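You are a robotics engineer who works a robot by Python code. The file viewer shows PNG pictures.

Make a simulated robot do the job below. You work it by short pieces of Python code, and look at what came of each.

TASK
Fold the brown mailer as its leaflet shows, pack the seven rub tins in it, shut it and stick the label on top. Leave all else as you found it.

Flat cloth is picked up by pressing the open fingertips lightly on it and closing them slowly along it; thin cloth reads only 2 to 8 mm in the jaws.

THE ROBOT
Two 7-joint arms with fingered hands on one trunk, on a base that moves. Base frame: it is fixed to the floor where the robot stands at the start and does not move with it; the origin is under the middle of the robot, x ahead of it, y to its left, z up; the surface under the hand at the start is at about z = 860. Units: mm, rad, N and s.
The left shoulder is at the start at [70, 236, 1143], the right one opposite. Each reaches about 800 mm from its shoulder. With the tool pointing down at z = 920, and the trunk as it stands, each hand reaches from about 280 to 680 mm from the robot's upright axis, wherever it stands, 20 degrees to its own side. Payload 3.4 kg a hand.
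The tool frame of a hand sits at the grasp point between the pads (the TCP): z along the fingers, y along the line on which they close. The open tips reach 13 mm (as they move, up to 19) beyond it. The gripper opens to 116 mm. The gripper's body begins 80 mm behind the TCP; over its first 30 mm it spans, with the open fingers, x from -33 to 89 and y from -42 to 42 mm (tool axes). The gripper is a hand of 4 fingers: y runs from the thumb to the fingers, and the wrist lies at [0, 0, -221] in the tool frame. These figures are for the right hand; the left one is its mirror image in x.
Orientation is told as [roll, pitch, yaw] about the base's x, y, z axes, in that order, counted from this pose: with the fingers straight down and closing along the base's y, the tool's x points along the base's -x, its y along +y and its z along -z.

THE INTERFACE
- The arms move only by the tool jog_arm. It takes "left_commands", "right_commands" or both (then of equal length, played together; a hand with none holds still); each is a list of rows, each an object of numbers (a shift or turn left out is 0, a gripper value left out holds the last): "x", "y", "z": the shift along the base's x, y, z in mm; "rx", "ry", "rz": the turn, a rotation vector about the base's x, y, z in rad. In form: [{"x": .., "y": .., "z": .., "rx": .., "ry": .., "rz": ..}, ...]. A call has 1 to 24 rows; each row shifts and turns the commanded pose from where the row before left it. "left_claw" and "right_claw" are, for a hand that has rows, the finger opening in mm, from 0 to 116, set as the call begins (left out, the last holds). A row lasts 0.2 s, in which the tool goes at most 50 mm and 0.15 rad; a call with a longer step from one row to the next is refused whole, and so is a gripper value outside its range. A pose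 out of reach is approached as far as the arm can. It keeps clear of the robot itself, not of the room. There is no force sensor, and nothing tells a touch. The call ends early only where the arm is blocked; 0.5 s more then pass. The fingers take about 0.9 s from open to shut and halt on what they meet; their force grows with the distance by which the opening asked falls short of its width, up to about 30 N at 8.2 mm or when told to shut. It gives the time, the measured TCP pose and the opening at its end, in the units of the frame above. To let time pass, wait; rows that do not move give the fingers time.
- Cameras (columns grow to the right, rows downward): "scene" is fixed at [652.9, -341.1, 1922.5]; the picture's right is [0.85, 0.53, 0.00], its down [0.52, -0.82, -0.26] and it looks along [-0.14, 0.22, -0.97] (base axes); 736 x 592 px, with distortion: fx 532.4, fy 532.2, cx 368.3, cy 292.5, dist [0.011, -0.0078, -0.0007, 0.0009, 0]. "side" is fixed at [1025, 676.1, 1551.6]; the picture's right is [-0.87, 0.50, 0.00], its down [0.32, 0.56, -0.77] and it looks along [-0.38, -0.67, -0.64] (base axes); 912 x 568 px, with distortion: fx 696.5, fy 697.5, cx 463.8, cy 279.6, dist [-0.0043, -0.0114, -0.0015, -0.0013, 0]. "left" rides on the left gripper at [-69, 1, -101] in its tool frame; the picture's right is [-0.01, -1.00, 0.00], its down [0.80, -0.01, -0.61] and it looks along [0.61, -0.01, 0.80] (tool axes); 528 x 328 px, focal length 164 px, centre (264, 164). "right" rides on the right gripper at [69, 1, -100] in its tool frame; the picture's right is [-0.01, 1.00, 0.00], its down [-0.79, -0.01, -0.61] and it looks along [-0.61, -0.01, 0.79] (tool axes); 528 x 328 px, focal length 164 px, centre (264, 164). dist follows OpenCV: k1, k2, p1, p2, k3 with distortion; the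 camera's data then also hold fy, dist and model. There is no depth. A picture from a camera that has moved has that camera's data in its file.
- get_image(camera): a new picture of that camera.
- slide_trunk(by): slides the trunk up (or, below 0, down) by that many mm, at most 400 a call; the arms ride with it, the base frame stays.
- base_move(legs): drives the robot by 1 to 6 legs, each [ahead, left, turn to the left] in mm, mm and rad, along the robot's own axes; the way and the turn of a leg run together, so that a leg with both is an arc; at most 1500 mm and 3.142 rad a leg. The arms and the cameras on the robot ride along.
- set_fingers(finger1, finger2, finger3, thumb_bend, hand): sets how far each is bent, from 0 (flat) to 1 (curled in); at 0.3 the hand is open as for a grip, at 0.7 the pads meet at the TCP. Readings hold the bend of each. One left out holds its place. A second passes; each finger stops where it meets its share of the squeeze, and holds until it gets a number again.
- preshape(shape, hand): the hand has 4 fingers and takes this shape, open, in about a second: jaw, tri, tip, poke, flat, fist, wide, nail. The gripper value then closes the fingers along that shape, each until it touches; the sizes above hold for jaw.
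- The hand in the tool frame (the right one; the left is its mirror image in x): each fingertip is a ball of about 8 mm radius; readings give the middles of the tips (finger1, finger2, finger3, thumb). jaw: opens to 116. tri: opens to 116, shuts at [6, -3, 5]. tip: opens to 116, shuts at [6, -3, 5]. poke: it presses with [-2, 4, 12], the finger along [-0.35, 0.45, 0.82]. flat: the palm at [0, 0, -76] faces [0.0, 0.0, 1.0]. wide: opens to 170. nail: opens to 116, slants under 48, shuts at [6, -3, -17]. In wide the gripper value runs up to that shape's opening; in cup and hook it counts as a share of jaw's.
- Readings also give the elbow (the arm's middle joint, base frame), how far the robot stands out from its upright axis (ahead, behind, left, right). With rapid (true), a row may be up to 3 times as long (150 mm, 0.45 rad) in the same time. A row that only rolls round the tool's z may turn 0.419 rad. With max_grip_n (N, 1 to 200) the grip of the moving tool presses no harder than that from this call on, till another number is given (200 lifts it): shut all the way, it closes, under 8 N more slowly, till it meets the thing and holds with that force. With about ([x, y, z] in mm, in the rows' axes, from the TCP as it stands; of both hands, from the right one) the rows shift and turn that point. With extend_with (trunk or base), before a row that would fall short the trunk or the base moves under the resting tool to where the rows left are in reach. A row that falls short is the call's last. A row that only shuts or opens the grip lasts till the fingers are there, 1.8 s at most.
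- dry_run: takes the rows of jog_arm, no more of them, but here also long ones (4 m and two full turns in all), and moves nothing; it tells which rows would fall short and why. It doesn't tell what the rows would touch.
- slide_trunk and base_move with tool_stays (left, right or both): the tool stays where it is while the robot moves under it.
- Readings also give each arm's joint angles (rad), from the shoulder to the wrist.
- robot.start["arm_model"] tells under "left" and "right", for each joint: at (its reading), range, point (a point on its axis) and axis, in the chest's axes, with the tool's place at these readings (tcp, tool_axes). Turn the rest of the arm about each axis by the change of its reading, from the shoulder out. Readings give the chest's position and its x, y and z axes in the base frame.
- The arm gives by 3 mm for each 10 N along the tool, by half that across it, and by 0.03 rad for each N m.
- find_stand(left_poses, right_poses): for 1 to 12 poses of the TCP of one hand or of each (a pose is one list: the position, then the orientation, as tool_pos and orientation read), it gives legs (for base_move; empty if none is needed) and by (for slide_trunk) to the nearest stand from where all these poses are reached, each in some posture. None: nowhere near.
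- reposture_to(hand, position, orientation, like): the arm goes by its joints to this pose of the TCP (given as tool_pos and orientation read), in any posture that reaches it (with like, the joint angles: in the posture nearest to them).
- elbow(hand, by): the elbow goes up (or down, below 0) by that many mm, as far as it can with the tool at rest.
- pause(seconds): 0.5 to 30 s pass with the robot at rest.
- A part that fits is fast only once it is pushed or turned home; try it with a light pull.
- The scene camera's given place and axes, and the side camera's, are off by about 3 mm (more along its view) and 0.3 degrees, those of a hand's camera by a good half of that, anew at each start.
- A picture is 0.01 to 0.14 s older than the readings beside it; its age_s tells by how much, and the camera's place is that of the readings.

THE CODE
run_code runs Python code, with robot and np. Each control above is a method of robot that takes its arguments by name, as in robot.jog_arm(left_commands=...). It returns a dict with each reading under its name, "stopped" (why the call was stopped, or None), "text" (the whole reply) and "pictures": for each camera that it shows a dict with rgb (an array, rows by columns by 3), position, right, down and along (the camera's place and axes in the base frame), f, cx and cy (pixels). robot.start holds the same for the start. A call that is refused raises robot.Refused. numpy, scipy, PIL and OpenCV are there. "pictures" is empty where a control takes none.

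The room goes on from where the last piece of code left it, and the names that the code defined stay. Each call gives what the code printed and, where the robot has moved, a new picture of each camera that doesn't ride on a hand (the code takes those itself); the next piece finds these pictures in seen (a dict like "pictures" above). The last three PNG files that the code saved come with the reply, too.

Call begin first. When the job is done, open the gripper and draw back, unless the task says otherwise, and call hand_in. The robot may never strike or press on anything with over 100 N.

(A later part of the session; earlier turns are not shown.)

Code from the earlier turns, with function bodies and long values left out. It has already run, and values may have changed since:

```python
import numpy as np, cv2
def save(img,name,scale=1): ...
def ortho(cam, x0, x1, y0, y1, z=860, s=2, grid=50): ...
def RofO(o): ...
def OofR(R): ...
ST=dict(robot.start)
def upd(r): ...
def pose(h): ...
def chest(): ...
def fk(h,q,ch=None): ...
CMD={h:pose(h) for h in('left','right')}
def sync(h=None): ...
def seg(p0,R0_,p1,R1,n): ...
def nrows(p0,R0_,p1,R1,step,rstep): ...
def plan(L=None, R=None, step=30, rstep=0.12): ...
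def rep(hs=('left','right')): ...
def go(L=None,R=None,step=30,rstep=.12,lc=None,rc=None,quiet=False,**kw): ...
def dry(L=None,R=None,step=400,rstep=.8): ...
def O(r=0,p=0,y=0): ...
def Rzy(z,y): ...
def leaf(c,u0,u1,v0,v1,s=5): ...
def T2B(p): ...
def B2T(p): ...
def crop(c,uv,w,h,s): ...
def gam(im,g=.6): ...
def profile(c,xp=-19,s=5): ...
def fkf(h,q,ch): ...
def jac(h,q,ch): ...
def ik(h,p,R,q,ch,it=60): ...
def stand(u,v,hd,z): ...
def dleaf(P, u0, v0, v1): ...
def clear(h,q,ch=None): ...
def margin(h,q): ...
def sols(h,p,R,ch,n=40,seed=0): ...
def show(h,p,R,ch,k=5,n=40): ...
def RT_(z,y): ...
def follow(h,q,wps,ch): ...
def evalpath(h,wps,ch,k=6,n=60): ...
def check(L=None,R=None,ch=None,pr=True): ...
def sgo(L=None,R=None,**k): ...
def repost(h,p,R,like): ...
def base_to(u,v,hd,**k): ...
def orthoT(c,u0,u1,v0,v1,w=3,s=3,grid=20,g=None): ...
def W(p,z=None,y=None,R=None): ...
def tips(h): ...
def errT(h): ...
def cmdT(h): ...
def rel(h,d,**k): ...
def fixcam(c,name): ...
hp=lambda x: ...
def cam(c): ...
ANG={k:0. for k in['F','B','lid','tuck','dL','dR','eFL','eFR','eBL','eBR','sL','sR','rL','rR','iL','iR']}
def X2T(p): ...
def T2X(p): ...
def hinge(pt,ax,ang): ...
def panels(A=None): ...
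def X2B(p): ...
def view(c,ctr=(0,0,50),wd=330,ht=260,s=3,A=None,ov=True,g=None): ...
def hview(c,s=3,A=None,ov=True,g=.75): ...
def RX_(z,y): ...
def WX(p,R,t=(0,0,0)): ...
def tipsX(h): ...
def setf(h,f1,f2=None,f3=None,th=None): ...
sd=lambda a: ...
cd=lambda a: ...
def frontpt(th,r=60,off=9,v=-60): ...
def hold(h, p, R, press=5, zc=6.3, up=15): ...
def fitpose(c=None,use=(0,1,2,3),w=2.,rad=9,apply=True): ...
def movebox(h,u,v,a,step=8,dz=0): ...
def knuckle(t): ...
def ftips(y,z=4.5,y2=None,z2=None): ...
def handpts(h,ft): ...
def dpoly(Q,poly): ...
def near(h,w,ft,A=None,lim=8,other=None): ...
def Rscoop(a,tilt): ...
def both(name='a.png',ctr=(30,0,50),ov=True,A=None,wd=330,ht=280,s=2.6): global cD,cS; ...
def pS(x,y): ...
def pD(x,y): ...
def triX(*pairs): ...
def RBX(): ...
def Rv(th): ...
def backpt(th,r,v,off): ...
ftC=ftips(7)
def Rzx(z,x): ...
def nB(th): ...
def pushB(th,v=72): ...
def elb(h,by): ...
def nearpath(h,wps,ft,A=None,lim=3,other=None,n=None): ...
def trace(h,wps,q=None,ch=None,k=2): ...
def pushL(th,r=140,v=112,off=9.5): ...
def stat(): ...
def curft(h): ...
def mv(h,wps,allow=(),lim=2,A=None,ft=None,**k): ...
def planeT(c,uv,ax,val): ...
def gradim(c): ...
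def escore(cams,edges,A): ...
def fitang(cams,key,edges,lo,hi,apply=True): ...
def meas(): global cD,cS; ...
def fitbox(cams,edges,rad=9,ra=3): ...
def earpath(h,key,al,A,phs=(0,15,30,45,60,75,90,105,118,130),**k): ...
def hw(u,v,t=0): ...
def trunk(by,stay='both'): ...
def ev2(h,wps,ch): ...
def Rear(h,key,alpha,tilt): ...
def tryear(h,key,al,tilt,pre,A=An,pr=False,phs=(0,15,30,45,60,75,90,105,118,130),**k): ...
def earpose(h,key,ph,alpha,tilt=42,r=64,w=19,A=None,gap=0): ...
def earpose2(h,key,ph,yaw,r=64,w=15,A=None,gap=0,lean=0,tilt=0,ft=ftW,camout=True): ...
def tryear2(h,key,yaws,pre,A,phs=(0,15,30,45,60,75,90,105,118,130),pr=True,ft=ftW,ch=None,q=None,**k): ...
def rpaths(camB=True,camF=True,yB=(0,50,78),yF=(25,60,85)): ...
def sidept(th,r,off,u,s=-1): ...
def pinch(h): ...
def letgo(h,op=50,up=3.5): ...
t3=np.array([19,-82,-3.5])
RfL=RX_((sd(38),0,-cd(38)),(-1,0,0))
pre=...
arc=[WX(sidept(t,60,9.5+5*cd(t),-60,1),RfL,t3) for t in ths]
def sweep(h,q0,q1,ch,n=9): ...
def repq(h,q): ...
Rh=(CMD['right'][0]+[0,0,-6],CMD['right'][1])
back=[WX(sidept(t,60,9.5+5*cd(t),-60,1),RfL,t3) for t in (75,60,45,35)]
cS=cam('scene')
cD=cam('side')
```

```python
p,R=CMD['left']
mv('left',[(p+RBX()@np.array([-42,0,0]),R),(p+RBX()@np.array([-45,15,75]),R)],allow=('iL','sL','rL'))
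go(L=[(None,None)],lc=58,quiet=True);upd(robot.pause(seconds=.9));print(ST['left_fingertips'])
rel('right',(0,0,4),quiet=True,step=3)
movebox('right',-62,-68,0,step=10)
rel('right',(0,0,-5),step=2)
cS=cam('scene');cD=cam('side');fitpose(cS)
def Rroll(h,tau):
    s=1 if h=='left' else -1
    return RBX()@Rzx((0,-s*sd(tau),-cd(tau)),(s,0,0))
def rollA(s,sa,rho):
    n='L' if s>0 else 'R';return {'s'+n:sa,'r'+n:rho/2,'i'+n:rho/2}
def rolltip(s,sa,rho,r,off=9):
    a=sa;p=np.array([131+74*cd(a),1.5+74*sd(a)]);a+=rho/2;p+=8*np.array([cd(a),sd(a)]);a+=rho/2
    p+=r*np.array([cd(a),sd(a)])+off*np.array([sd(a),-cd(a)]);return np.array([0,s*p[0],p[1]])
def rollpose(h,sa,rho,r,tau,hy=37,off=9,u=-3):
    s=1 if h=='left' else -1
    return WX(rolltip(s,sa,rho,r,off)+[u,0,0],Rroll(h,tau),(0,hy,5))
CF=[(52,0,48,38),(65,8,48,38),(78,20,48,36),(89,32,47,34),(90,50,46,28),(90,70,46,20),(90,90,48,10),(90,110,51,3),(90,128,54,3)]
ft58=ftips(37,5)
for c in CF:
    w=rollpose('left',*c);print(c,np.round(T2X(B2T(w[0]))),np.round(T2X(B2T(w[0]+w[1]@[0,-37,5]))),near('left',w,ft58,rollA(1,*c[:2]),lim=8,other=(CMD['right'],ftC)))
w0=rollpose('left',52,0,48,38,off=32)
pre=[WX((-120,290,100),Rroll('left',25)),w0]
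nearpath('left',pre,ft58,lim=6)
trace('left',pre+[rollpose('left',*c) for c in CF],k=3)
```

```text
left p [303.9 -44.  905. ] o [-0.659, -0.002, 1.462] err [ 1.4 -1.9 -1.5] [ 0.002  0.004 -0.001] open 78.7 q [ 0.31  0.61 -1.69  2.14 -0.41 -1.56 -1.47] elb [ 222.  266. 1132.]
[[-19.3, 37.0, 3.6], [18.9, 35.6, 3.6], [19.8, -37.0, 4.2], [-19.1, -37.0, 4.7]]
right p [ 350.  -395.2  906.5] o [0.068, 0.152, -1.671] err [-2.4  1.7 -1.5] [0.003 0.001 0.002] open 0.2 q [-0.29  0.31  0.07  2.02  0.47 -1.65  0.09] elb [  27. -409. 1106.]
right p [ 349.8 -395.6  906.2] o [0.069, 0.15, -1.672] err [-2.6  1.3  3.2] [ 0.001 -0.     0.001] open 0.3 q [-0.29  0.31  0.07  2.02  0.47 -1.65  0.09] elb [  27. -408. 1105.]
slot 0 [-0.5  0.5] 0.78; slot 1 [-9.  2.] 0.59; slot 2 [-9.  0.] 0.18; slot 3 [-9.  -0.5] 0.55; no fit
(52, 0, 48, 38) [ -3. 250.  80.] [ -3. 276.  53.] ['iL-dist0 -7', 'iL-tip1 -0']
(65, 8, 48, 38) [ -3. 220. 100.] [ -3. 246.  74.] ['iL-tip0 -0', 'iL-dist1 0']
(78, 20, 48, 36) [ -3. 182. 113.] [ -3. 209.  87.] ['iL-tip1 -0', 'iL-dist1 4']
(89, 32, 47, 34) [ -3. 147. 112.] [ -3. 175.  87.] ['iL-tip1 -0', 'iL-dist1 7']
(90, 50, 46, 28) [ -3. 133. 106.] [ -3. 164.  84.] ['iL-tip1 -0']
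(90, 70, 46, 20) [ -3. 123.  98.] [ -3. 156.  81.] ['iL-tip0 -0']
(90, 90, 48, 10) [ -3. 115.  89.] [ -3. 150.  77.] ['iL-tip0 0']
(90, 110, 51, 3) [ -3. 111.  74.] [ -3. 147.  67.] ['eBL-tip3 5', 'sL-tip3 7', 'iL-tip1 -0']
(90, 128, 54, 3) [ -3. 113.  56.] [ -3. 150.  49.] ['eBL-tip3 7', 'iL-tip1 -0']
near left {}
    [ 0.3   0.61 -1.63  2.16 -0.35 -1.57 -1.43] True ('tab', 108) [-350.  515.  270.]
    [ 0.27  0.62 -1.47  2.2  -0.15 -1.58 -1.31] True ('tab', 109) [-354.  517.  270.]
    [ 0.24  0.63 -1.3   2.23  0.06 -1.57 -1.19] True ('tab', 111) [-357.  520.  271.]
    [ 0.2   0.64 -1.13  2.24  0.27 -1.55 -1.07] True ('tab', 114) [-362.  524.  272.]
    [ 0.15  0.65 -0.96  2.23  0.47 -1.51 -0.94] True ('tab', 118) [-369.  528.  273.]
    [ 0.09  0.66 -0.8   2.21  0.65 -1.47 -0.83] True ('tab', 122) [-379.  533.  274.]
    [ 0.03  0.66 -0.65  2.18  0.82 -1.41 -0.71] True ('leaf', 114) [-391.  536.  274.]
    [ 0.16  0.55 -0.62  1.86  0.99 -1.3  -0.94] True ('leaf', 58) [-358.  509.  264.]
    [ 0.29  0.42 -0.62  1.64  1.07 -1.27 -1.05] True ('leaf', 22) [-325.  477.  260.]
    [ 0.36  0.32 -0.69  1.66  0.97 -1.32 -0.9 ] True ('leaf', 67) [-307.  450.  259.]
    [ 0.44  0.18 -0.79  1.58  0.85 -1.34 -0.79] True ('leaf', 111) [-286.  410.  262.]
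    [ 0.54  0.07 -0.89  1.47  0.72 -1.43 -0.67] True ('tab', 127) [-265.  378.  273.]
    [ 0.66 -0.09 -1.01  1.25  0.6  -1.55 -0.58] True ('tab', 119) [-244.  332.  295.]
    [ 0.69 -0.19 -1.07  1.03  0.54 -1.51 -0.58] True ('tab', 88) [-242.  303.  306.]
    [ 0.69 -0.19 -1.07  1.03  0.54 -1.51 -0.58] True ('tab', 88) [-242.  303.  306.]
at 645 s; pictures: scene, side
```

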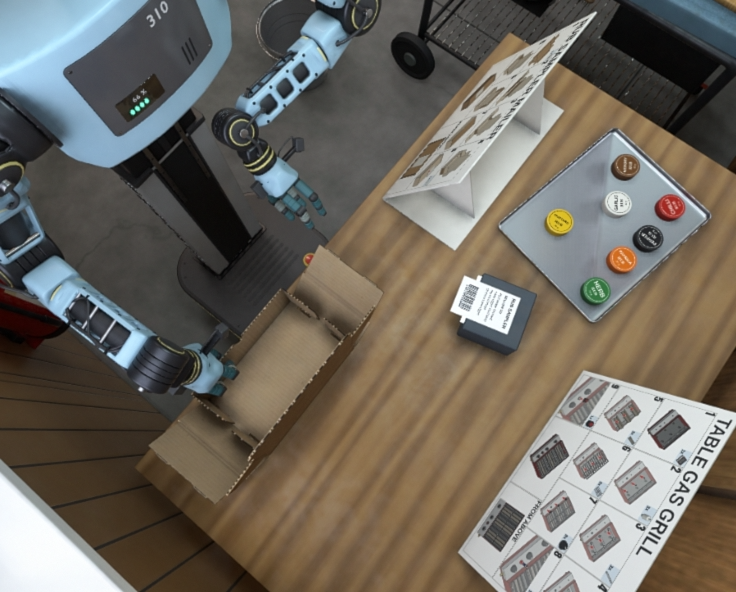

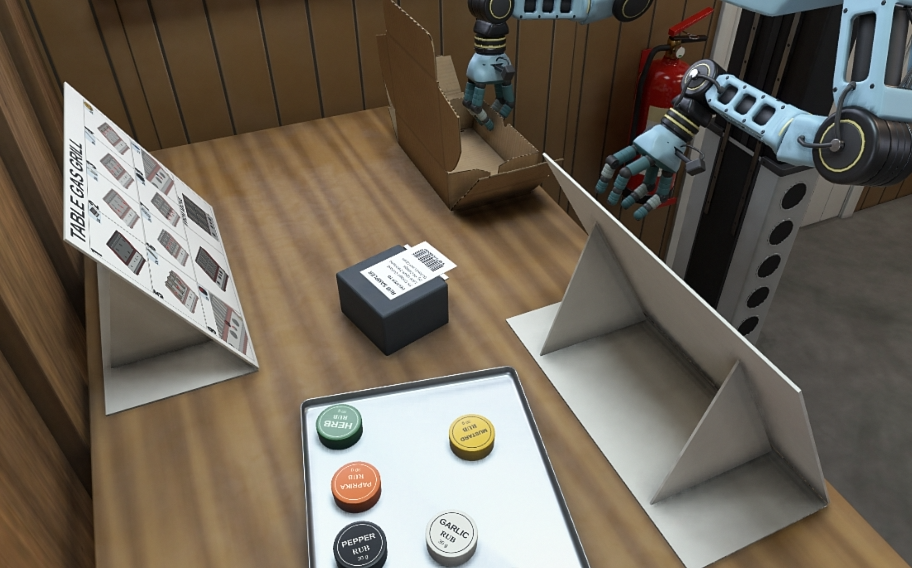

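```python
mv('left',pre,step=25);print(clear('left',np.array(ST['left_joint angles'])))
cS=cam('scene');cD=cam('side')
ED=[('iL',0),('iL',2),('iR',0),('iR',2),('sL',0),('sR',0),('F',1),('B',3)]
print(fitang([cS,cD],'sR',[('iR',0),('iR',1),('iR',2),('sR',0),('sR',2)],40,65))
both('a.png',(0,0,50),wd=300,ht=260,s=2.8)
cL=cam('left');cR=cam('right');save(np.vstack([hview(cL,2.2),hview(cR,2.2)]),'b.png')
print(np.round(tipsX('right'),1),np.round(tipsX('left'),1))
```

```text
left p [467.4 -73.7 924.9] o [0.667, -0.005, 3.035] err [ 0.5 -0.6 -0.5] [-0.003  0.005 -0.002] open 57.7 q [ 0.27  0.47 -0.62  1.61  1.12 -1.23 -1.1 ] elb [ 237.  237. 1128.]
('leaf', 10)
(51.0, 1.81)
[[-78.8 -45.7  46.3]
 [-79.5 -82.4  39.7]
 [-91.6 -82.8  40.1]
 [-90.7 -44.9  45.3]] [[-21.5 236.4  85.4]
 [ 16.6 236.   84.9]
 [ 17.3 294.4  38.6]
 [-21.6 294.2  38.4]]
at 649 s; pictures: scene, side, a.png, b.png
```

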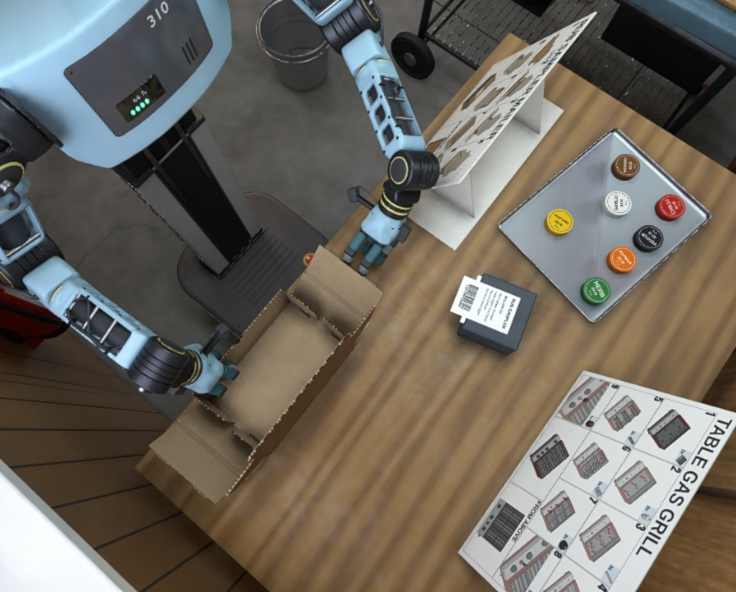

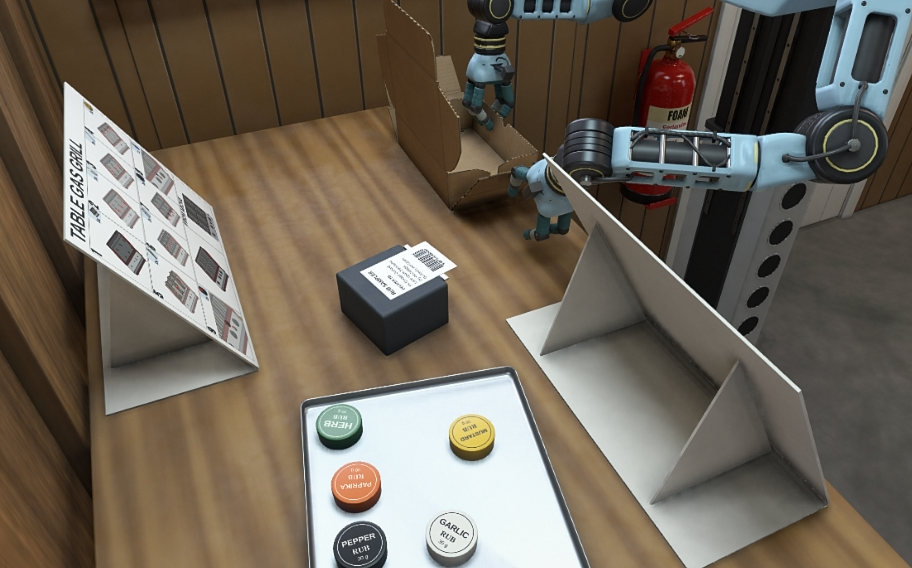

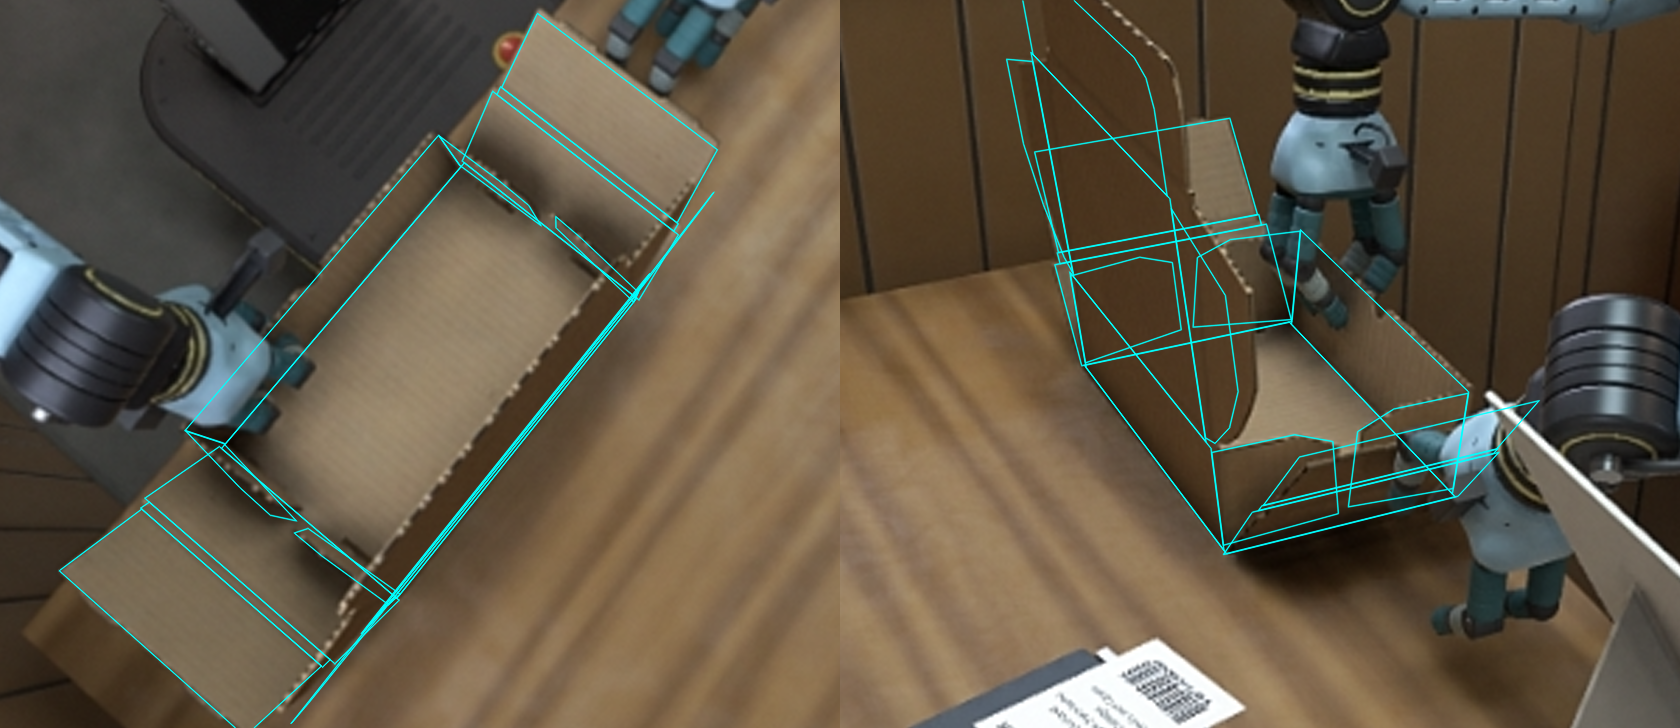

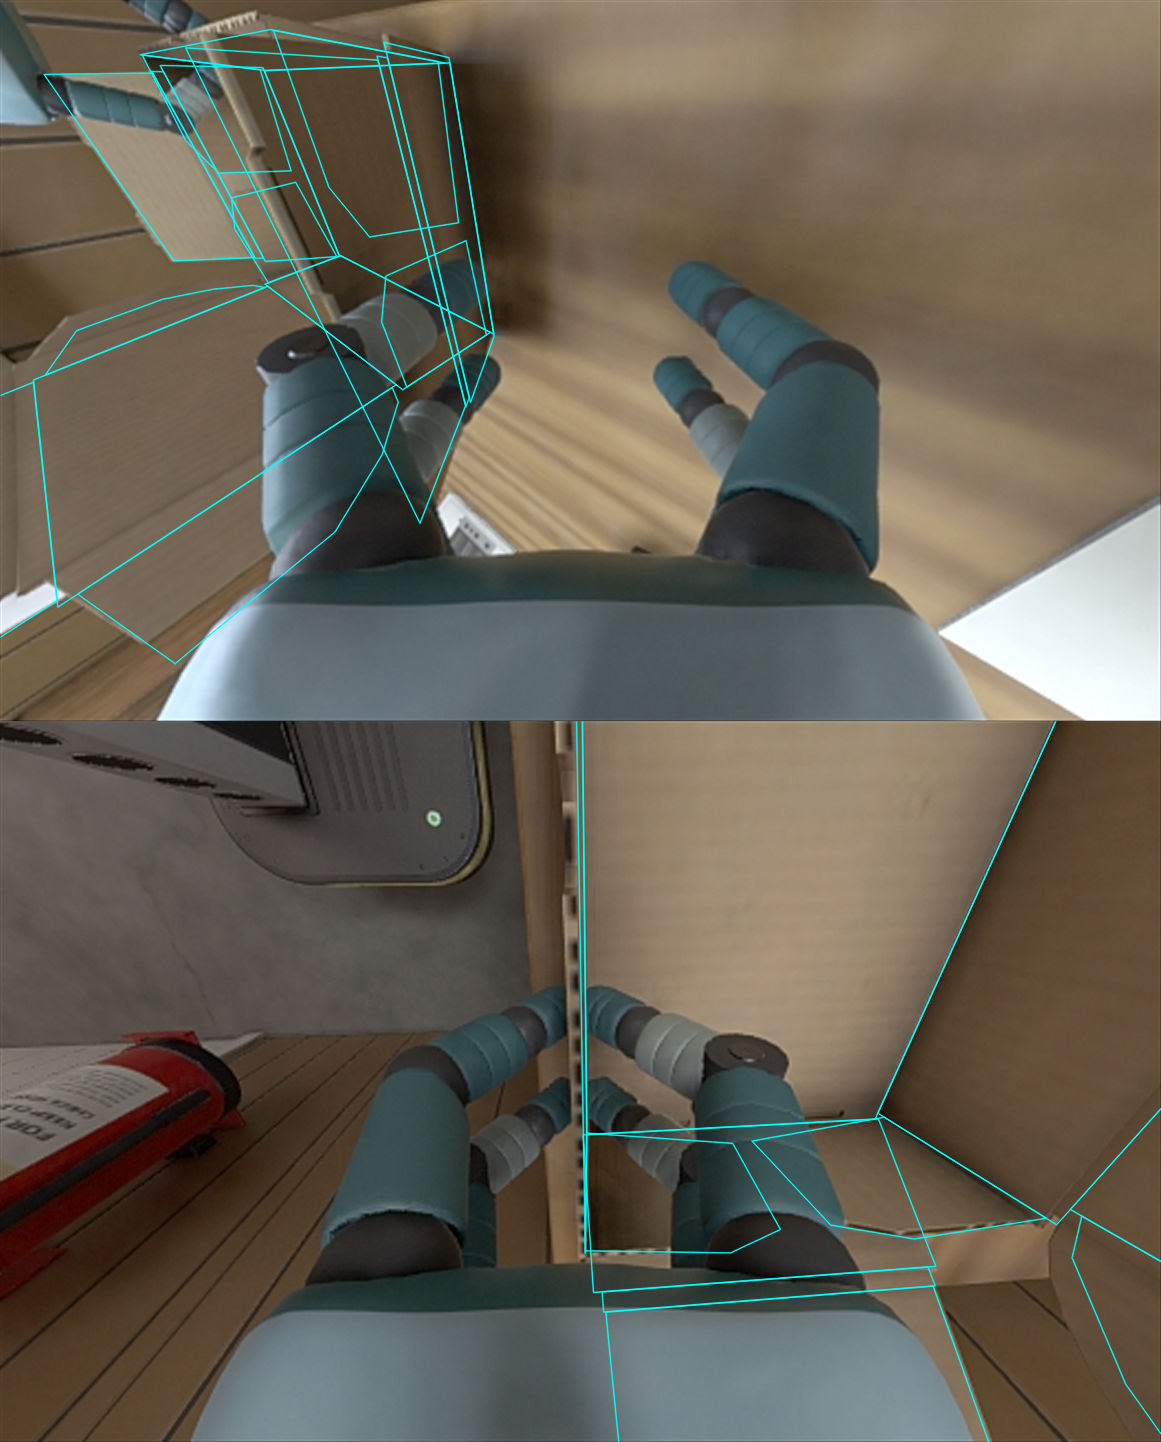

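```python
ANG.update(B=88.5,lid=0.5)
rel('right',(3.5,0,0),step=2,quiet=True);print(np.round(tipsX('right'),1))
RP=[rollpose('left',*c) for c in CF]
sgo(L=RP[:4],step=7)
both('a.png',(0,80,70),A=rollA(1,89,32),wd=240,ht=200,s=3.5)
cL=cam('left');save(hview(cL,2.4,A=rollA(1,89,32)),'b.png')
```

```text
[[-75.6 -45.   44.8]
 [-75.6 -82.6  39.5]
 [-87.6 -83.   39.9]
 [-86.7 -45.1  45.1]]
left p [ 454.4 -192.5  970.6] o [0.597, 0.001, 3.032] err [ 0.2  1.2 -1. ] [-0.004 -0.001 -0.005] open 57.1 q [ 0.44  0.21 -0.81  1.6   0.87 -1.32 -0.78] elb [ 271.  163. 1124.]
at 655 s; pictures: scene, side, a.png, b.png
```

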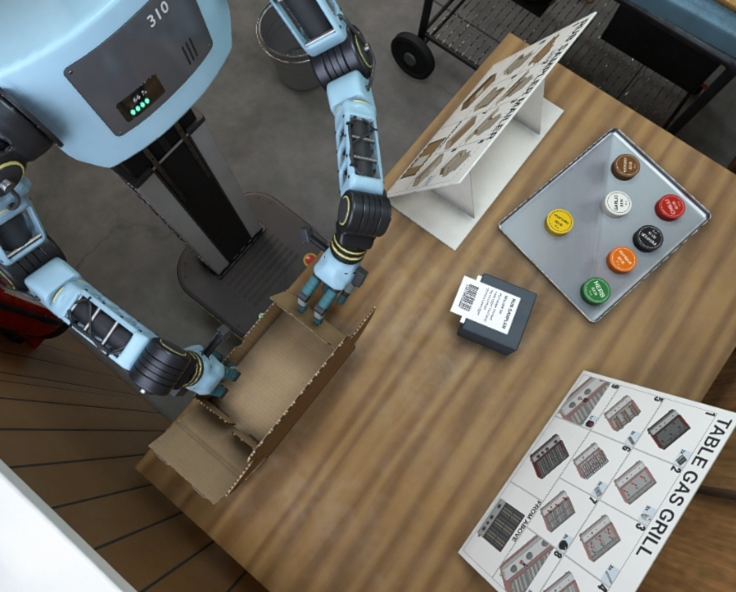

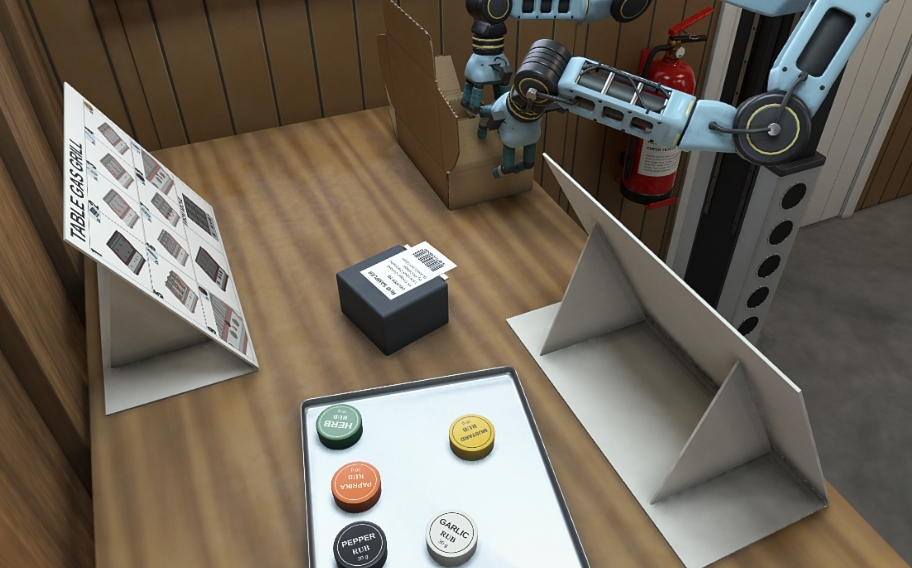

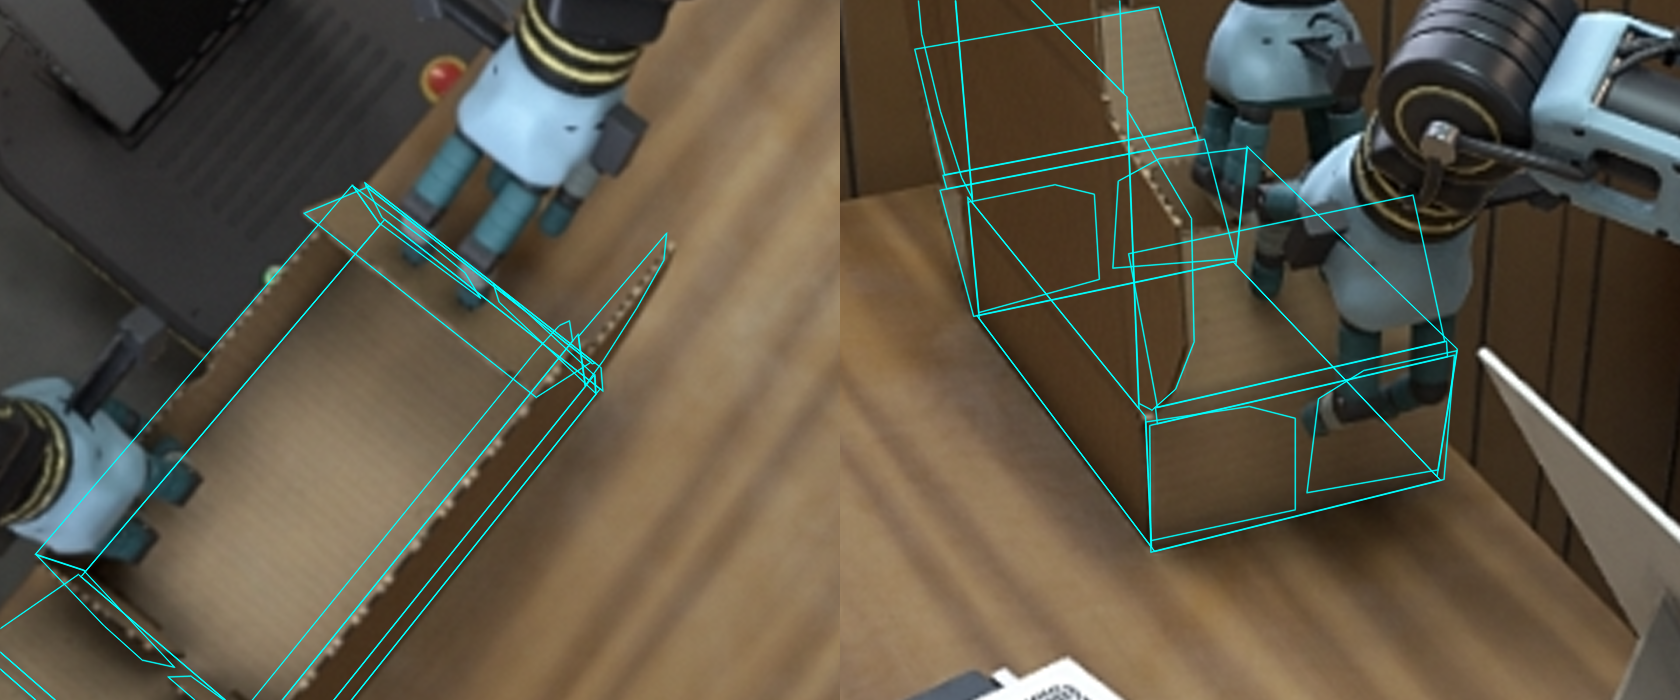

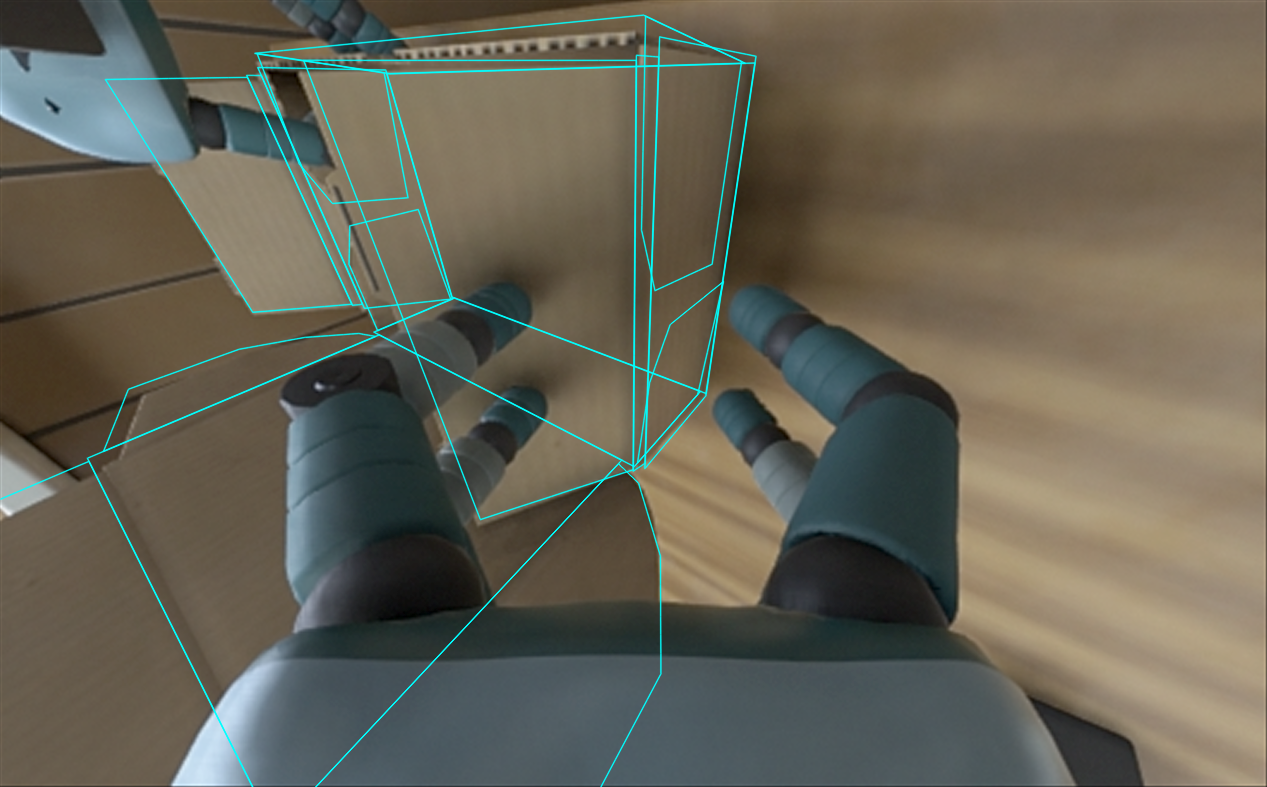

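```python
rel('right',(-1.8,0,0),step=2,quiet=True);print(np.round(tipsX('right'),1))
ANG.update(F=88,B=88)
sgo(L=RP[4:7],step=5,rstep=.06)
both('a.png',(0,80,70),A=rollA(1,90,90),wd=240,ht=200,s=3.5)
cL=cam('left');save(hview(cL,2.4,A=rollA(1,90,90)),'b.png');print(np.round(tipsX('left'),1))
```

```text
[[-76.8 -45.8  44.7]
 [-76.8 -83.5  39.4]
 [-88.9 -83.8  39.7]
 [-87.9 -45.9  45. ]]
left p [ 450.3 -226.9  948.2] o [0.178, -0.003, 3.035] err [-0.5 -0.8 -0.5] [-0.003  0.003 -0.002] open 58.2 q [ 0.66 -0.07 -1.03  1.27  0.62 -1.54 -0.56] elb [ 305.   78. 1154.]
[[-22.2  77.4  90.5]
 [ 15.5  75.8  90.4]
 [ 16.4 149.4  77.5]
 [-22.5 149.4  77.1]]
at 658 s; pictures: scene, side, a.png, b.png
```

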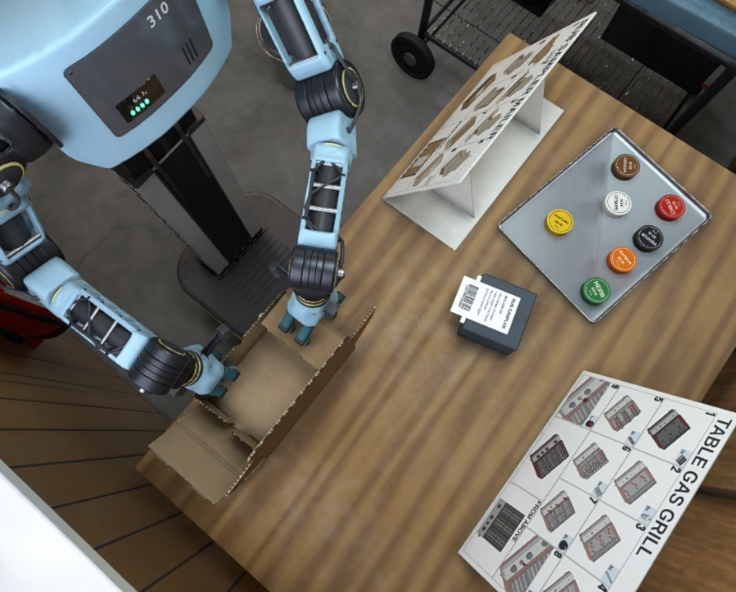

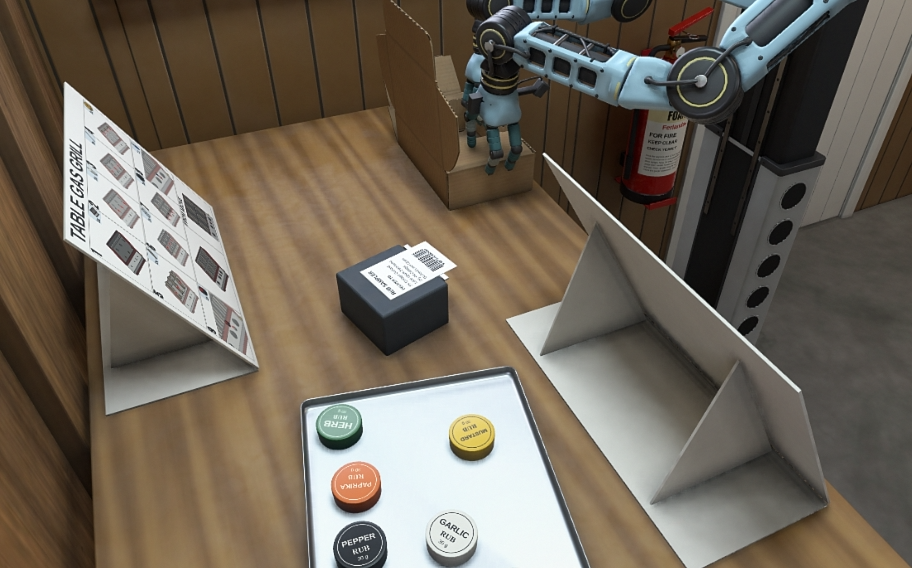

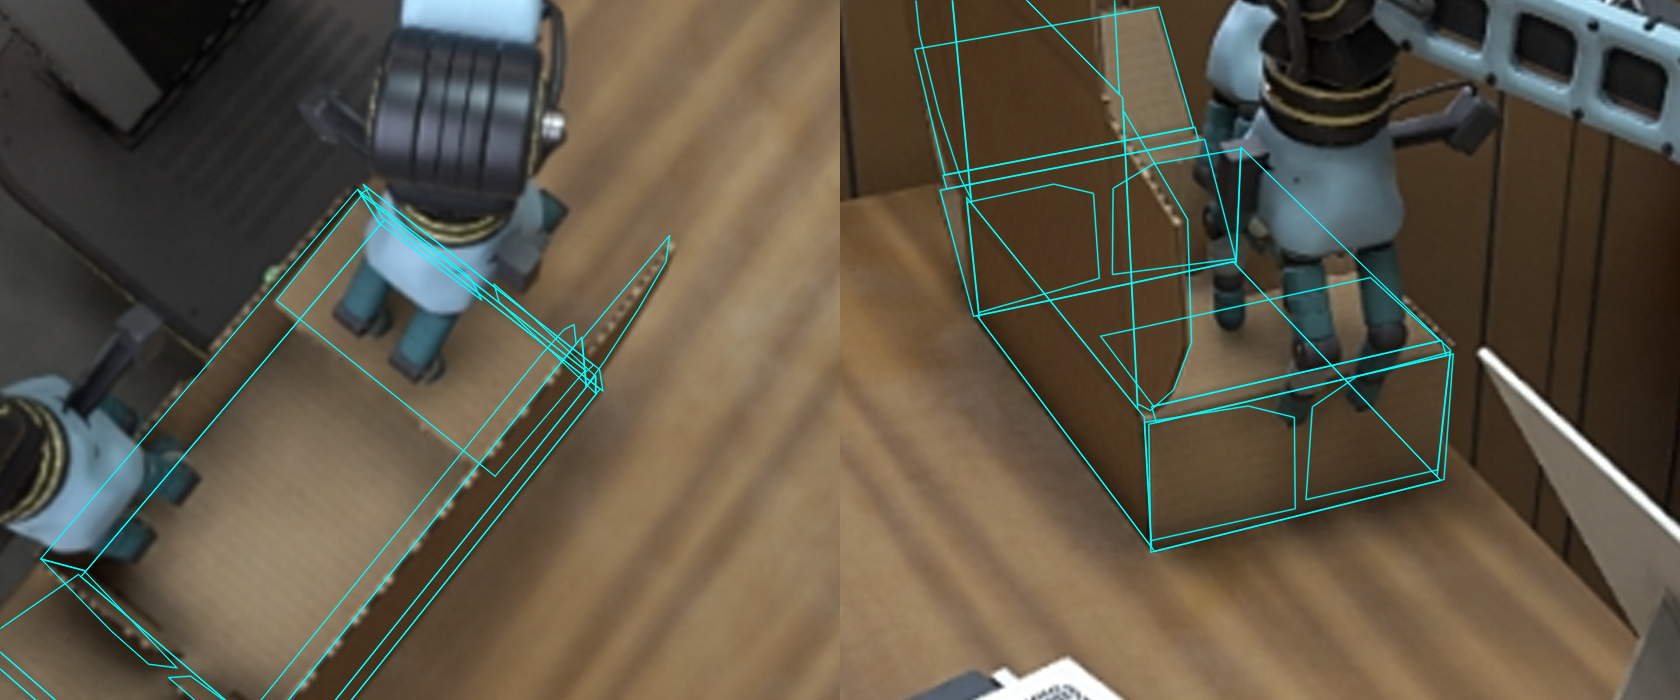

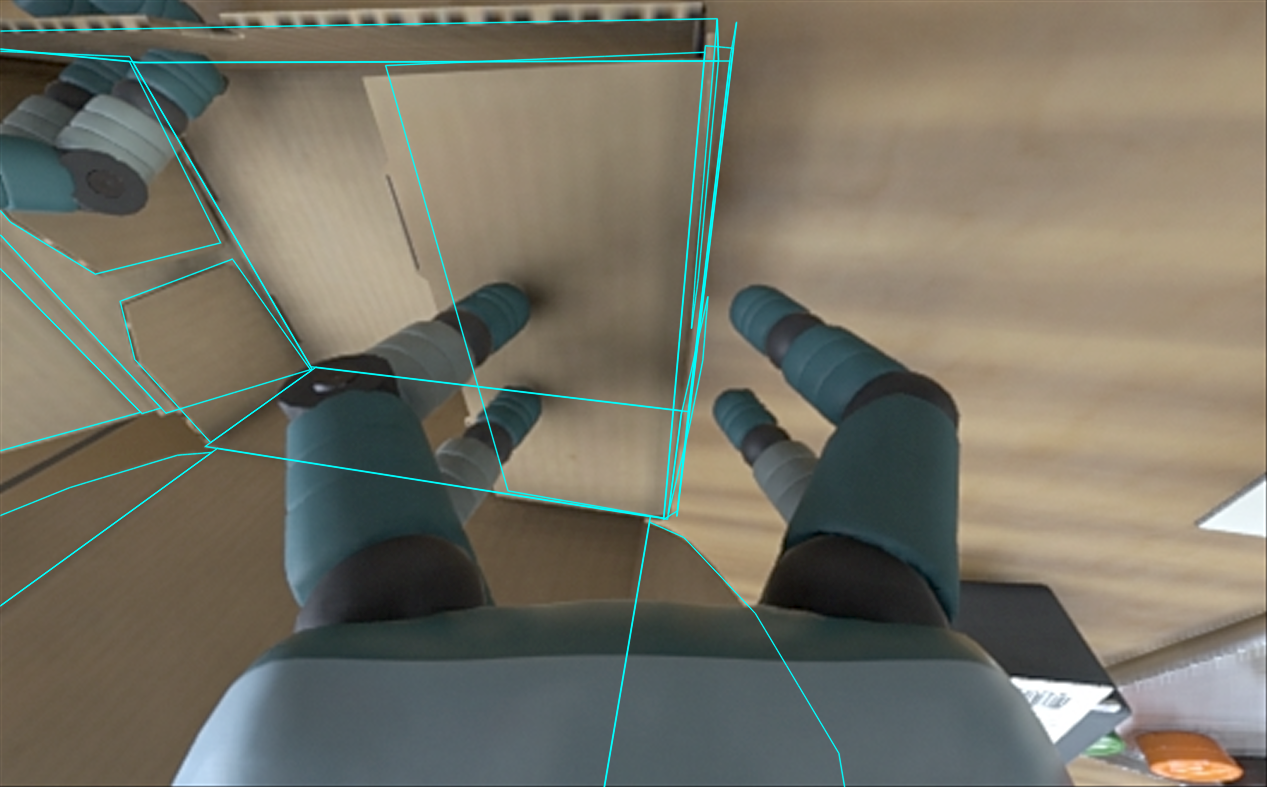

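```python
RP2=[(w[0]+RBX()@np.array([0,-2,-1]),w[1]) for w in RP[7:]]
sgo(L=RP2,step=4,rstep=.05)
both('a.png',(0,80,70),A=rollA(1,90,128),wd=240,ht=200,s=3.5)
cL=cam('left');save(hview(cL,2.4,A=rollA(1,90,128)),'b.png');print(np.round(tipsX('left'),1))
```

```text
left p [ 449.8 -230.1  916.1] o [0.057, -0.006, 3.032] err [-0.6 -0.3  1.2] [-0.004  0.006 -0.005] open 57.9 q [ 0.7  -0.18 -1.09  1.04  0.56 -1.51 -0.56] elb [ 304.   48. 1167.]
[[-22.8  71.8  53.3]
 [ 15.2  73.8  53. ]
 [ 16.3 147.2  49.7]
 [-22.6 147.3  49.4]]
at 661 s; pictures: scene, side, a.png, b.png
```

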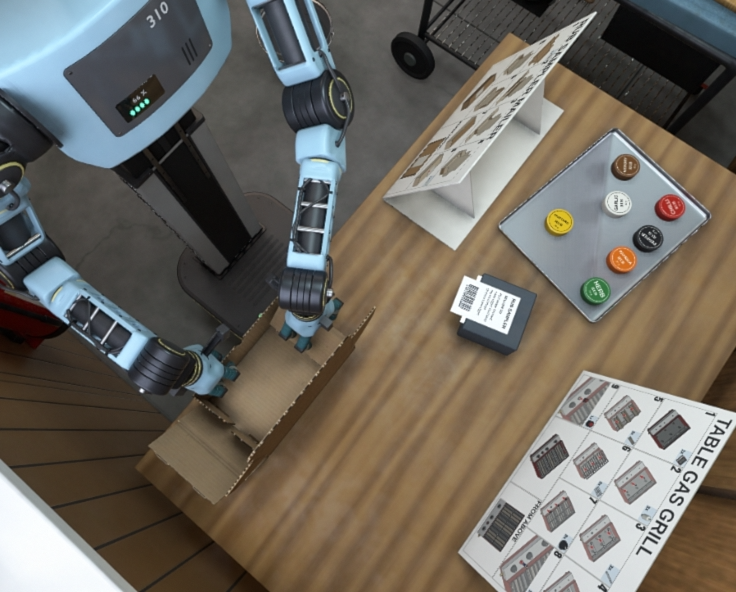

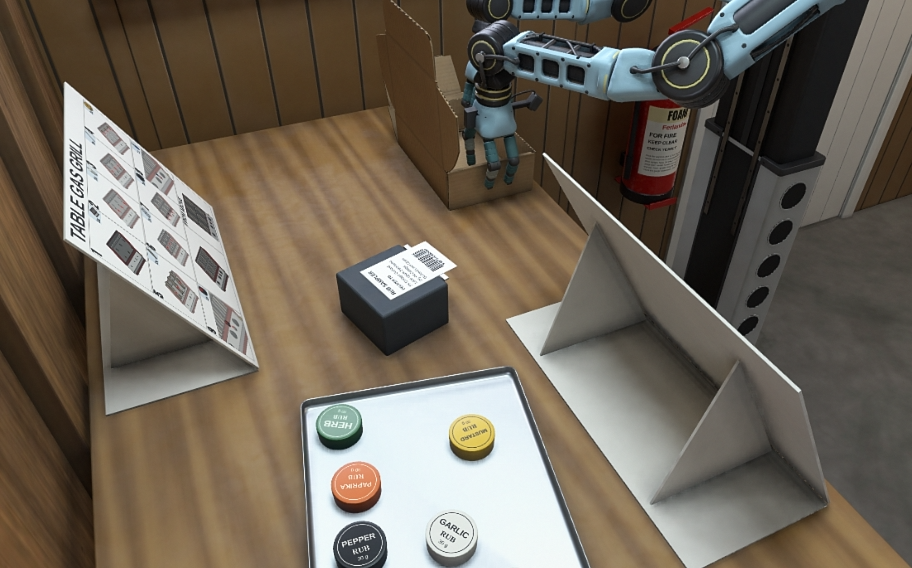

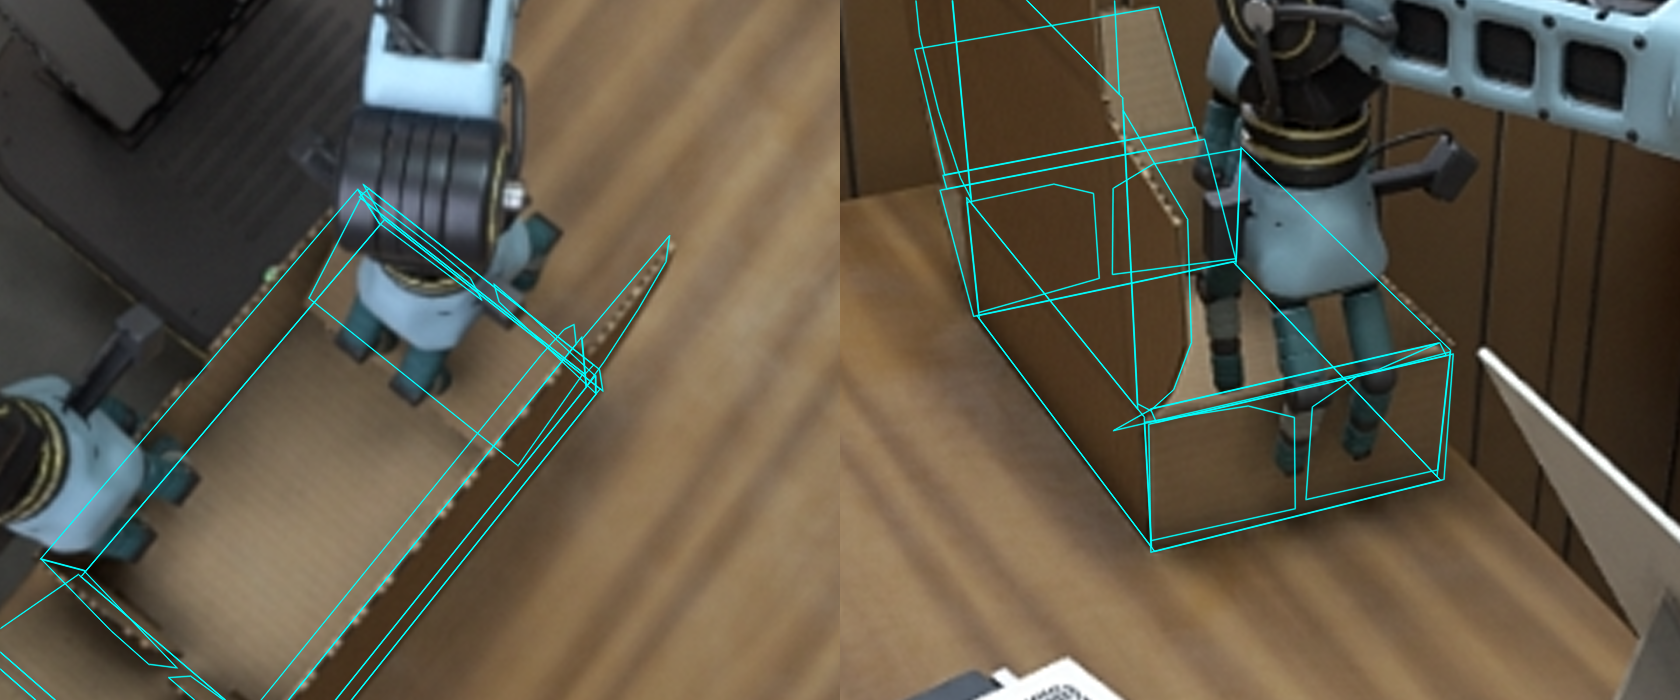

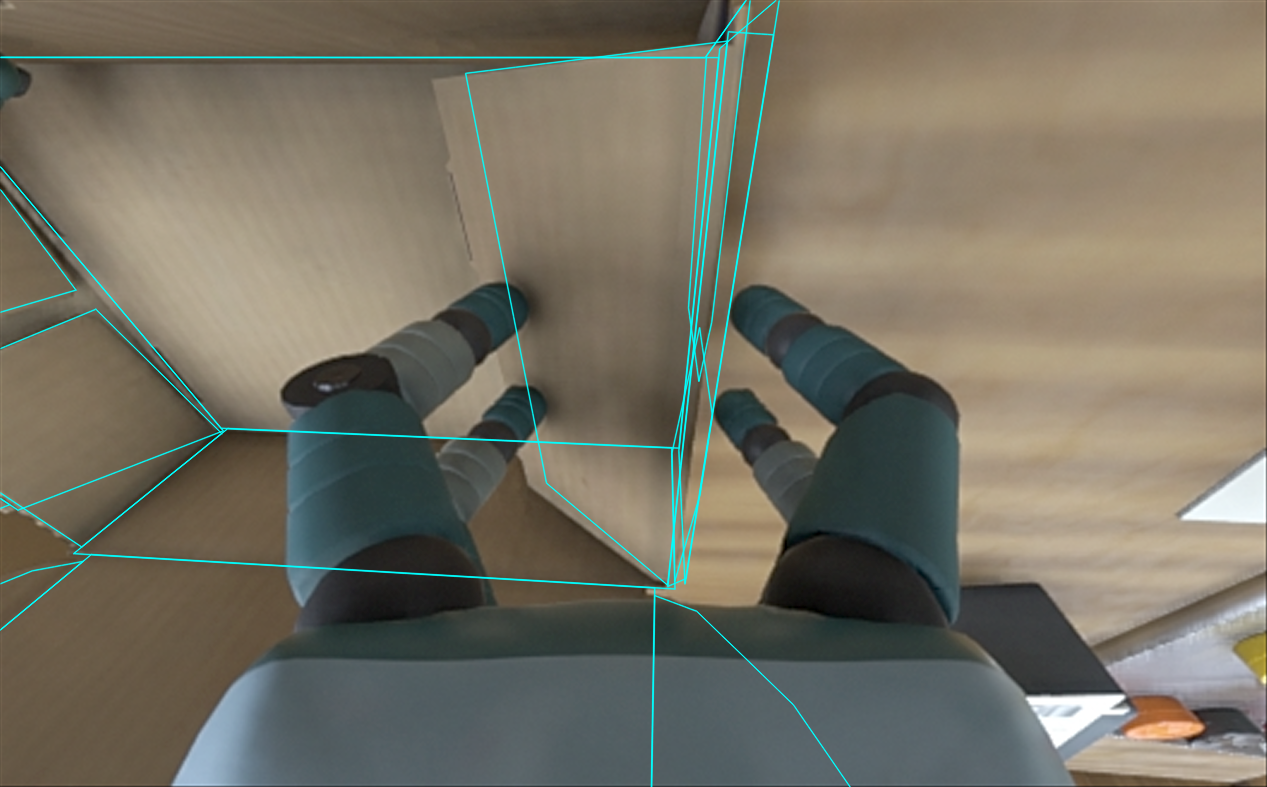

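```python
def rollclose(h,steps,u=-3):
    s=1 if h=='left' else -1;k='L' if h=='left' else 'R';c='lc' if h=='left' else 'rc'
    for vi,w,vo in steps:
        op=vo-vi-15.5
        sgo(**{k:[WX((u,s*(vi+vo)/2,w+4.5),Rroll(h,0))],c:op},step=4,quiet=True)
        t=tipsX(h);print(op,ST[h+'_opening'],np.round(t[:,1:],1).tolist(),np.round(errT(h),1))
rollclose('left',[(76,43,142),(83,34,141),(91,28,140),(99,24,139.5)])
both('a.png',(0,80,70),A=rollA(1,90,165),wd=240,ht=200,s=3.5)
cL=cam('left');save(hview(cL,2.4,A=rollA(1,90,165)),'b.png')
```

```text
50.5 49.8 [[74.9, 43.3], [73.9, 42.7], [142.7, 42.6], [141.2, 41.8]] [ 0.8 -0.7  0.1]
42.5 38.4 [[84.0, 34.4], [84.8, 34.7], [136.1, 34.6], [137.3, 34.3]] [-0.6 -0.8  0. ]
33.5 29.4 [[97.6, 27.7], [97.1, 27.7], [135.6, 28.1], [135.1, 27.7]] [ 0.8  1.1 -1.5]
25.0 27.5 [[99.8, 27.8], [100.4, 27.3], [136.7, 28.1], [136.2, 27.8]] [ 0.4 -0.5  2.5]
at 665 s; pictures: scene, side, a.png, b.png
```

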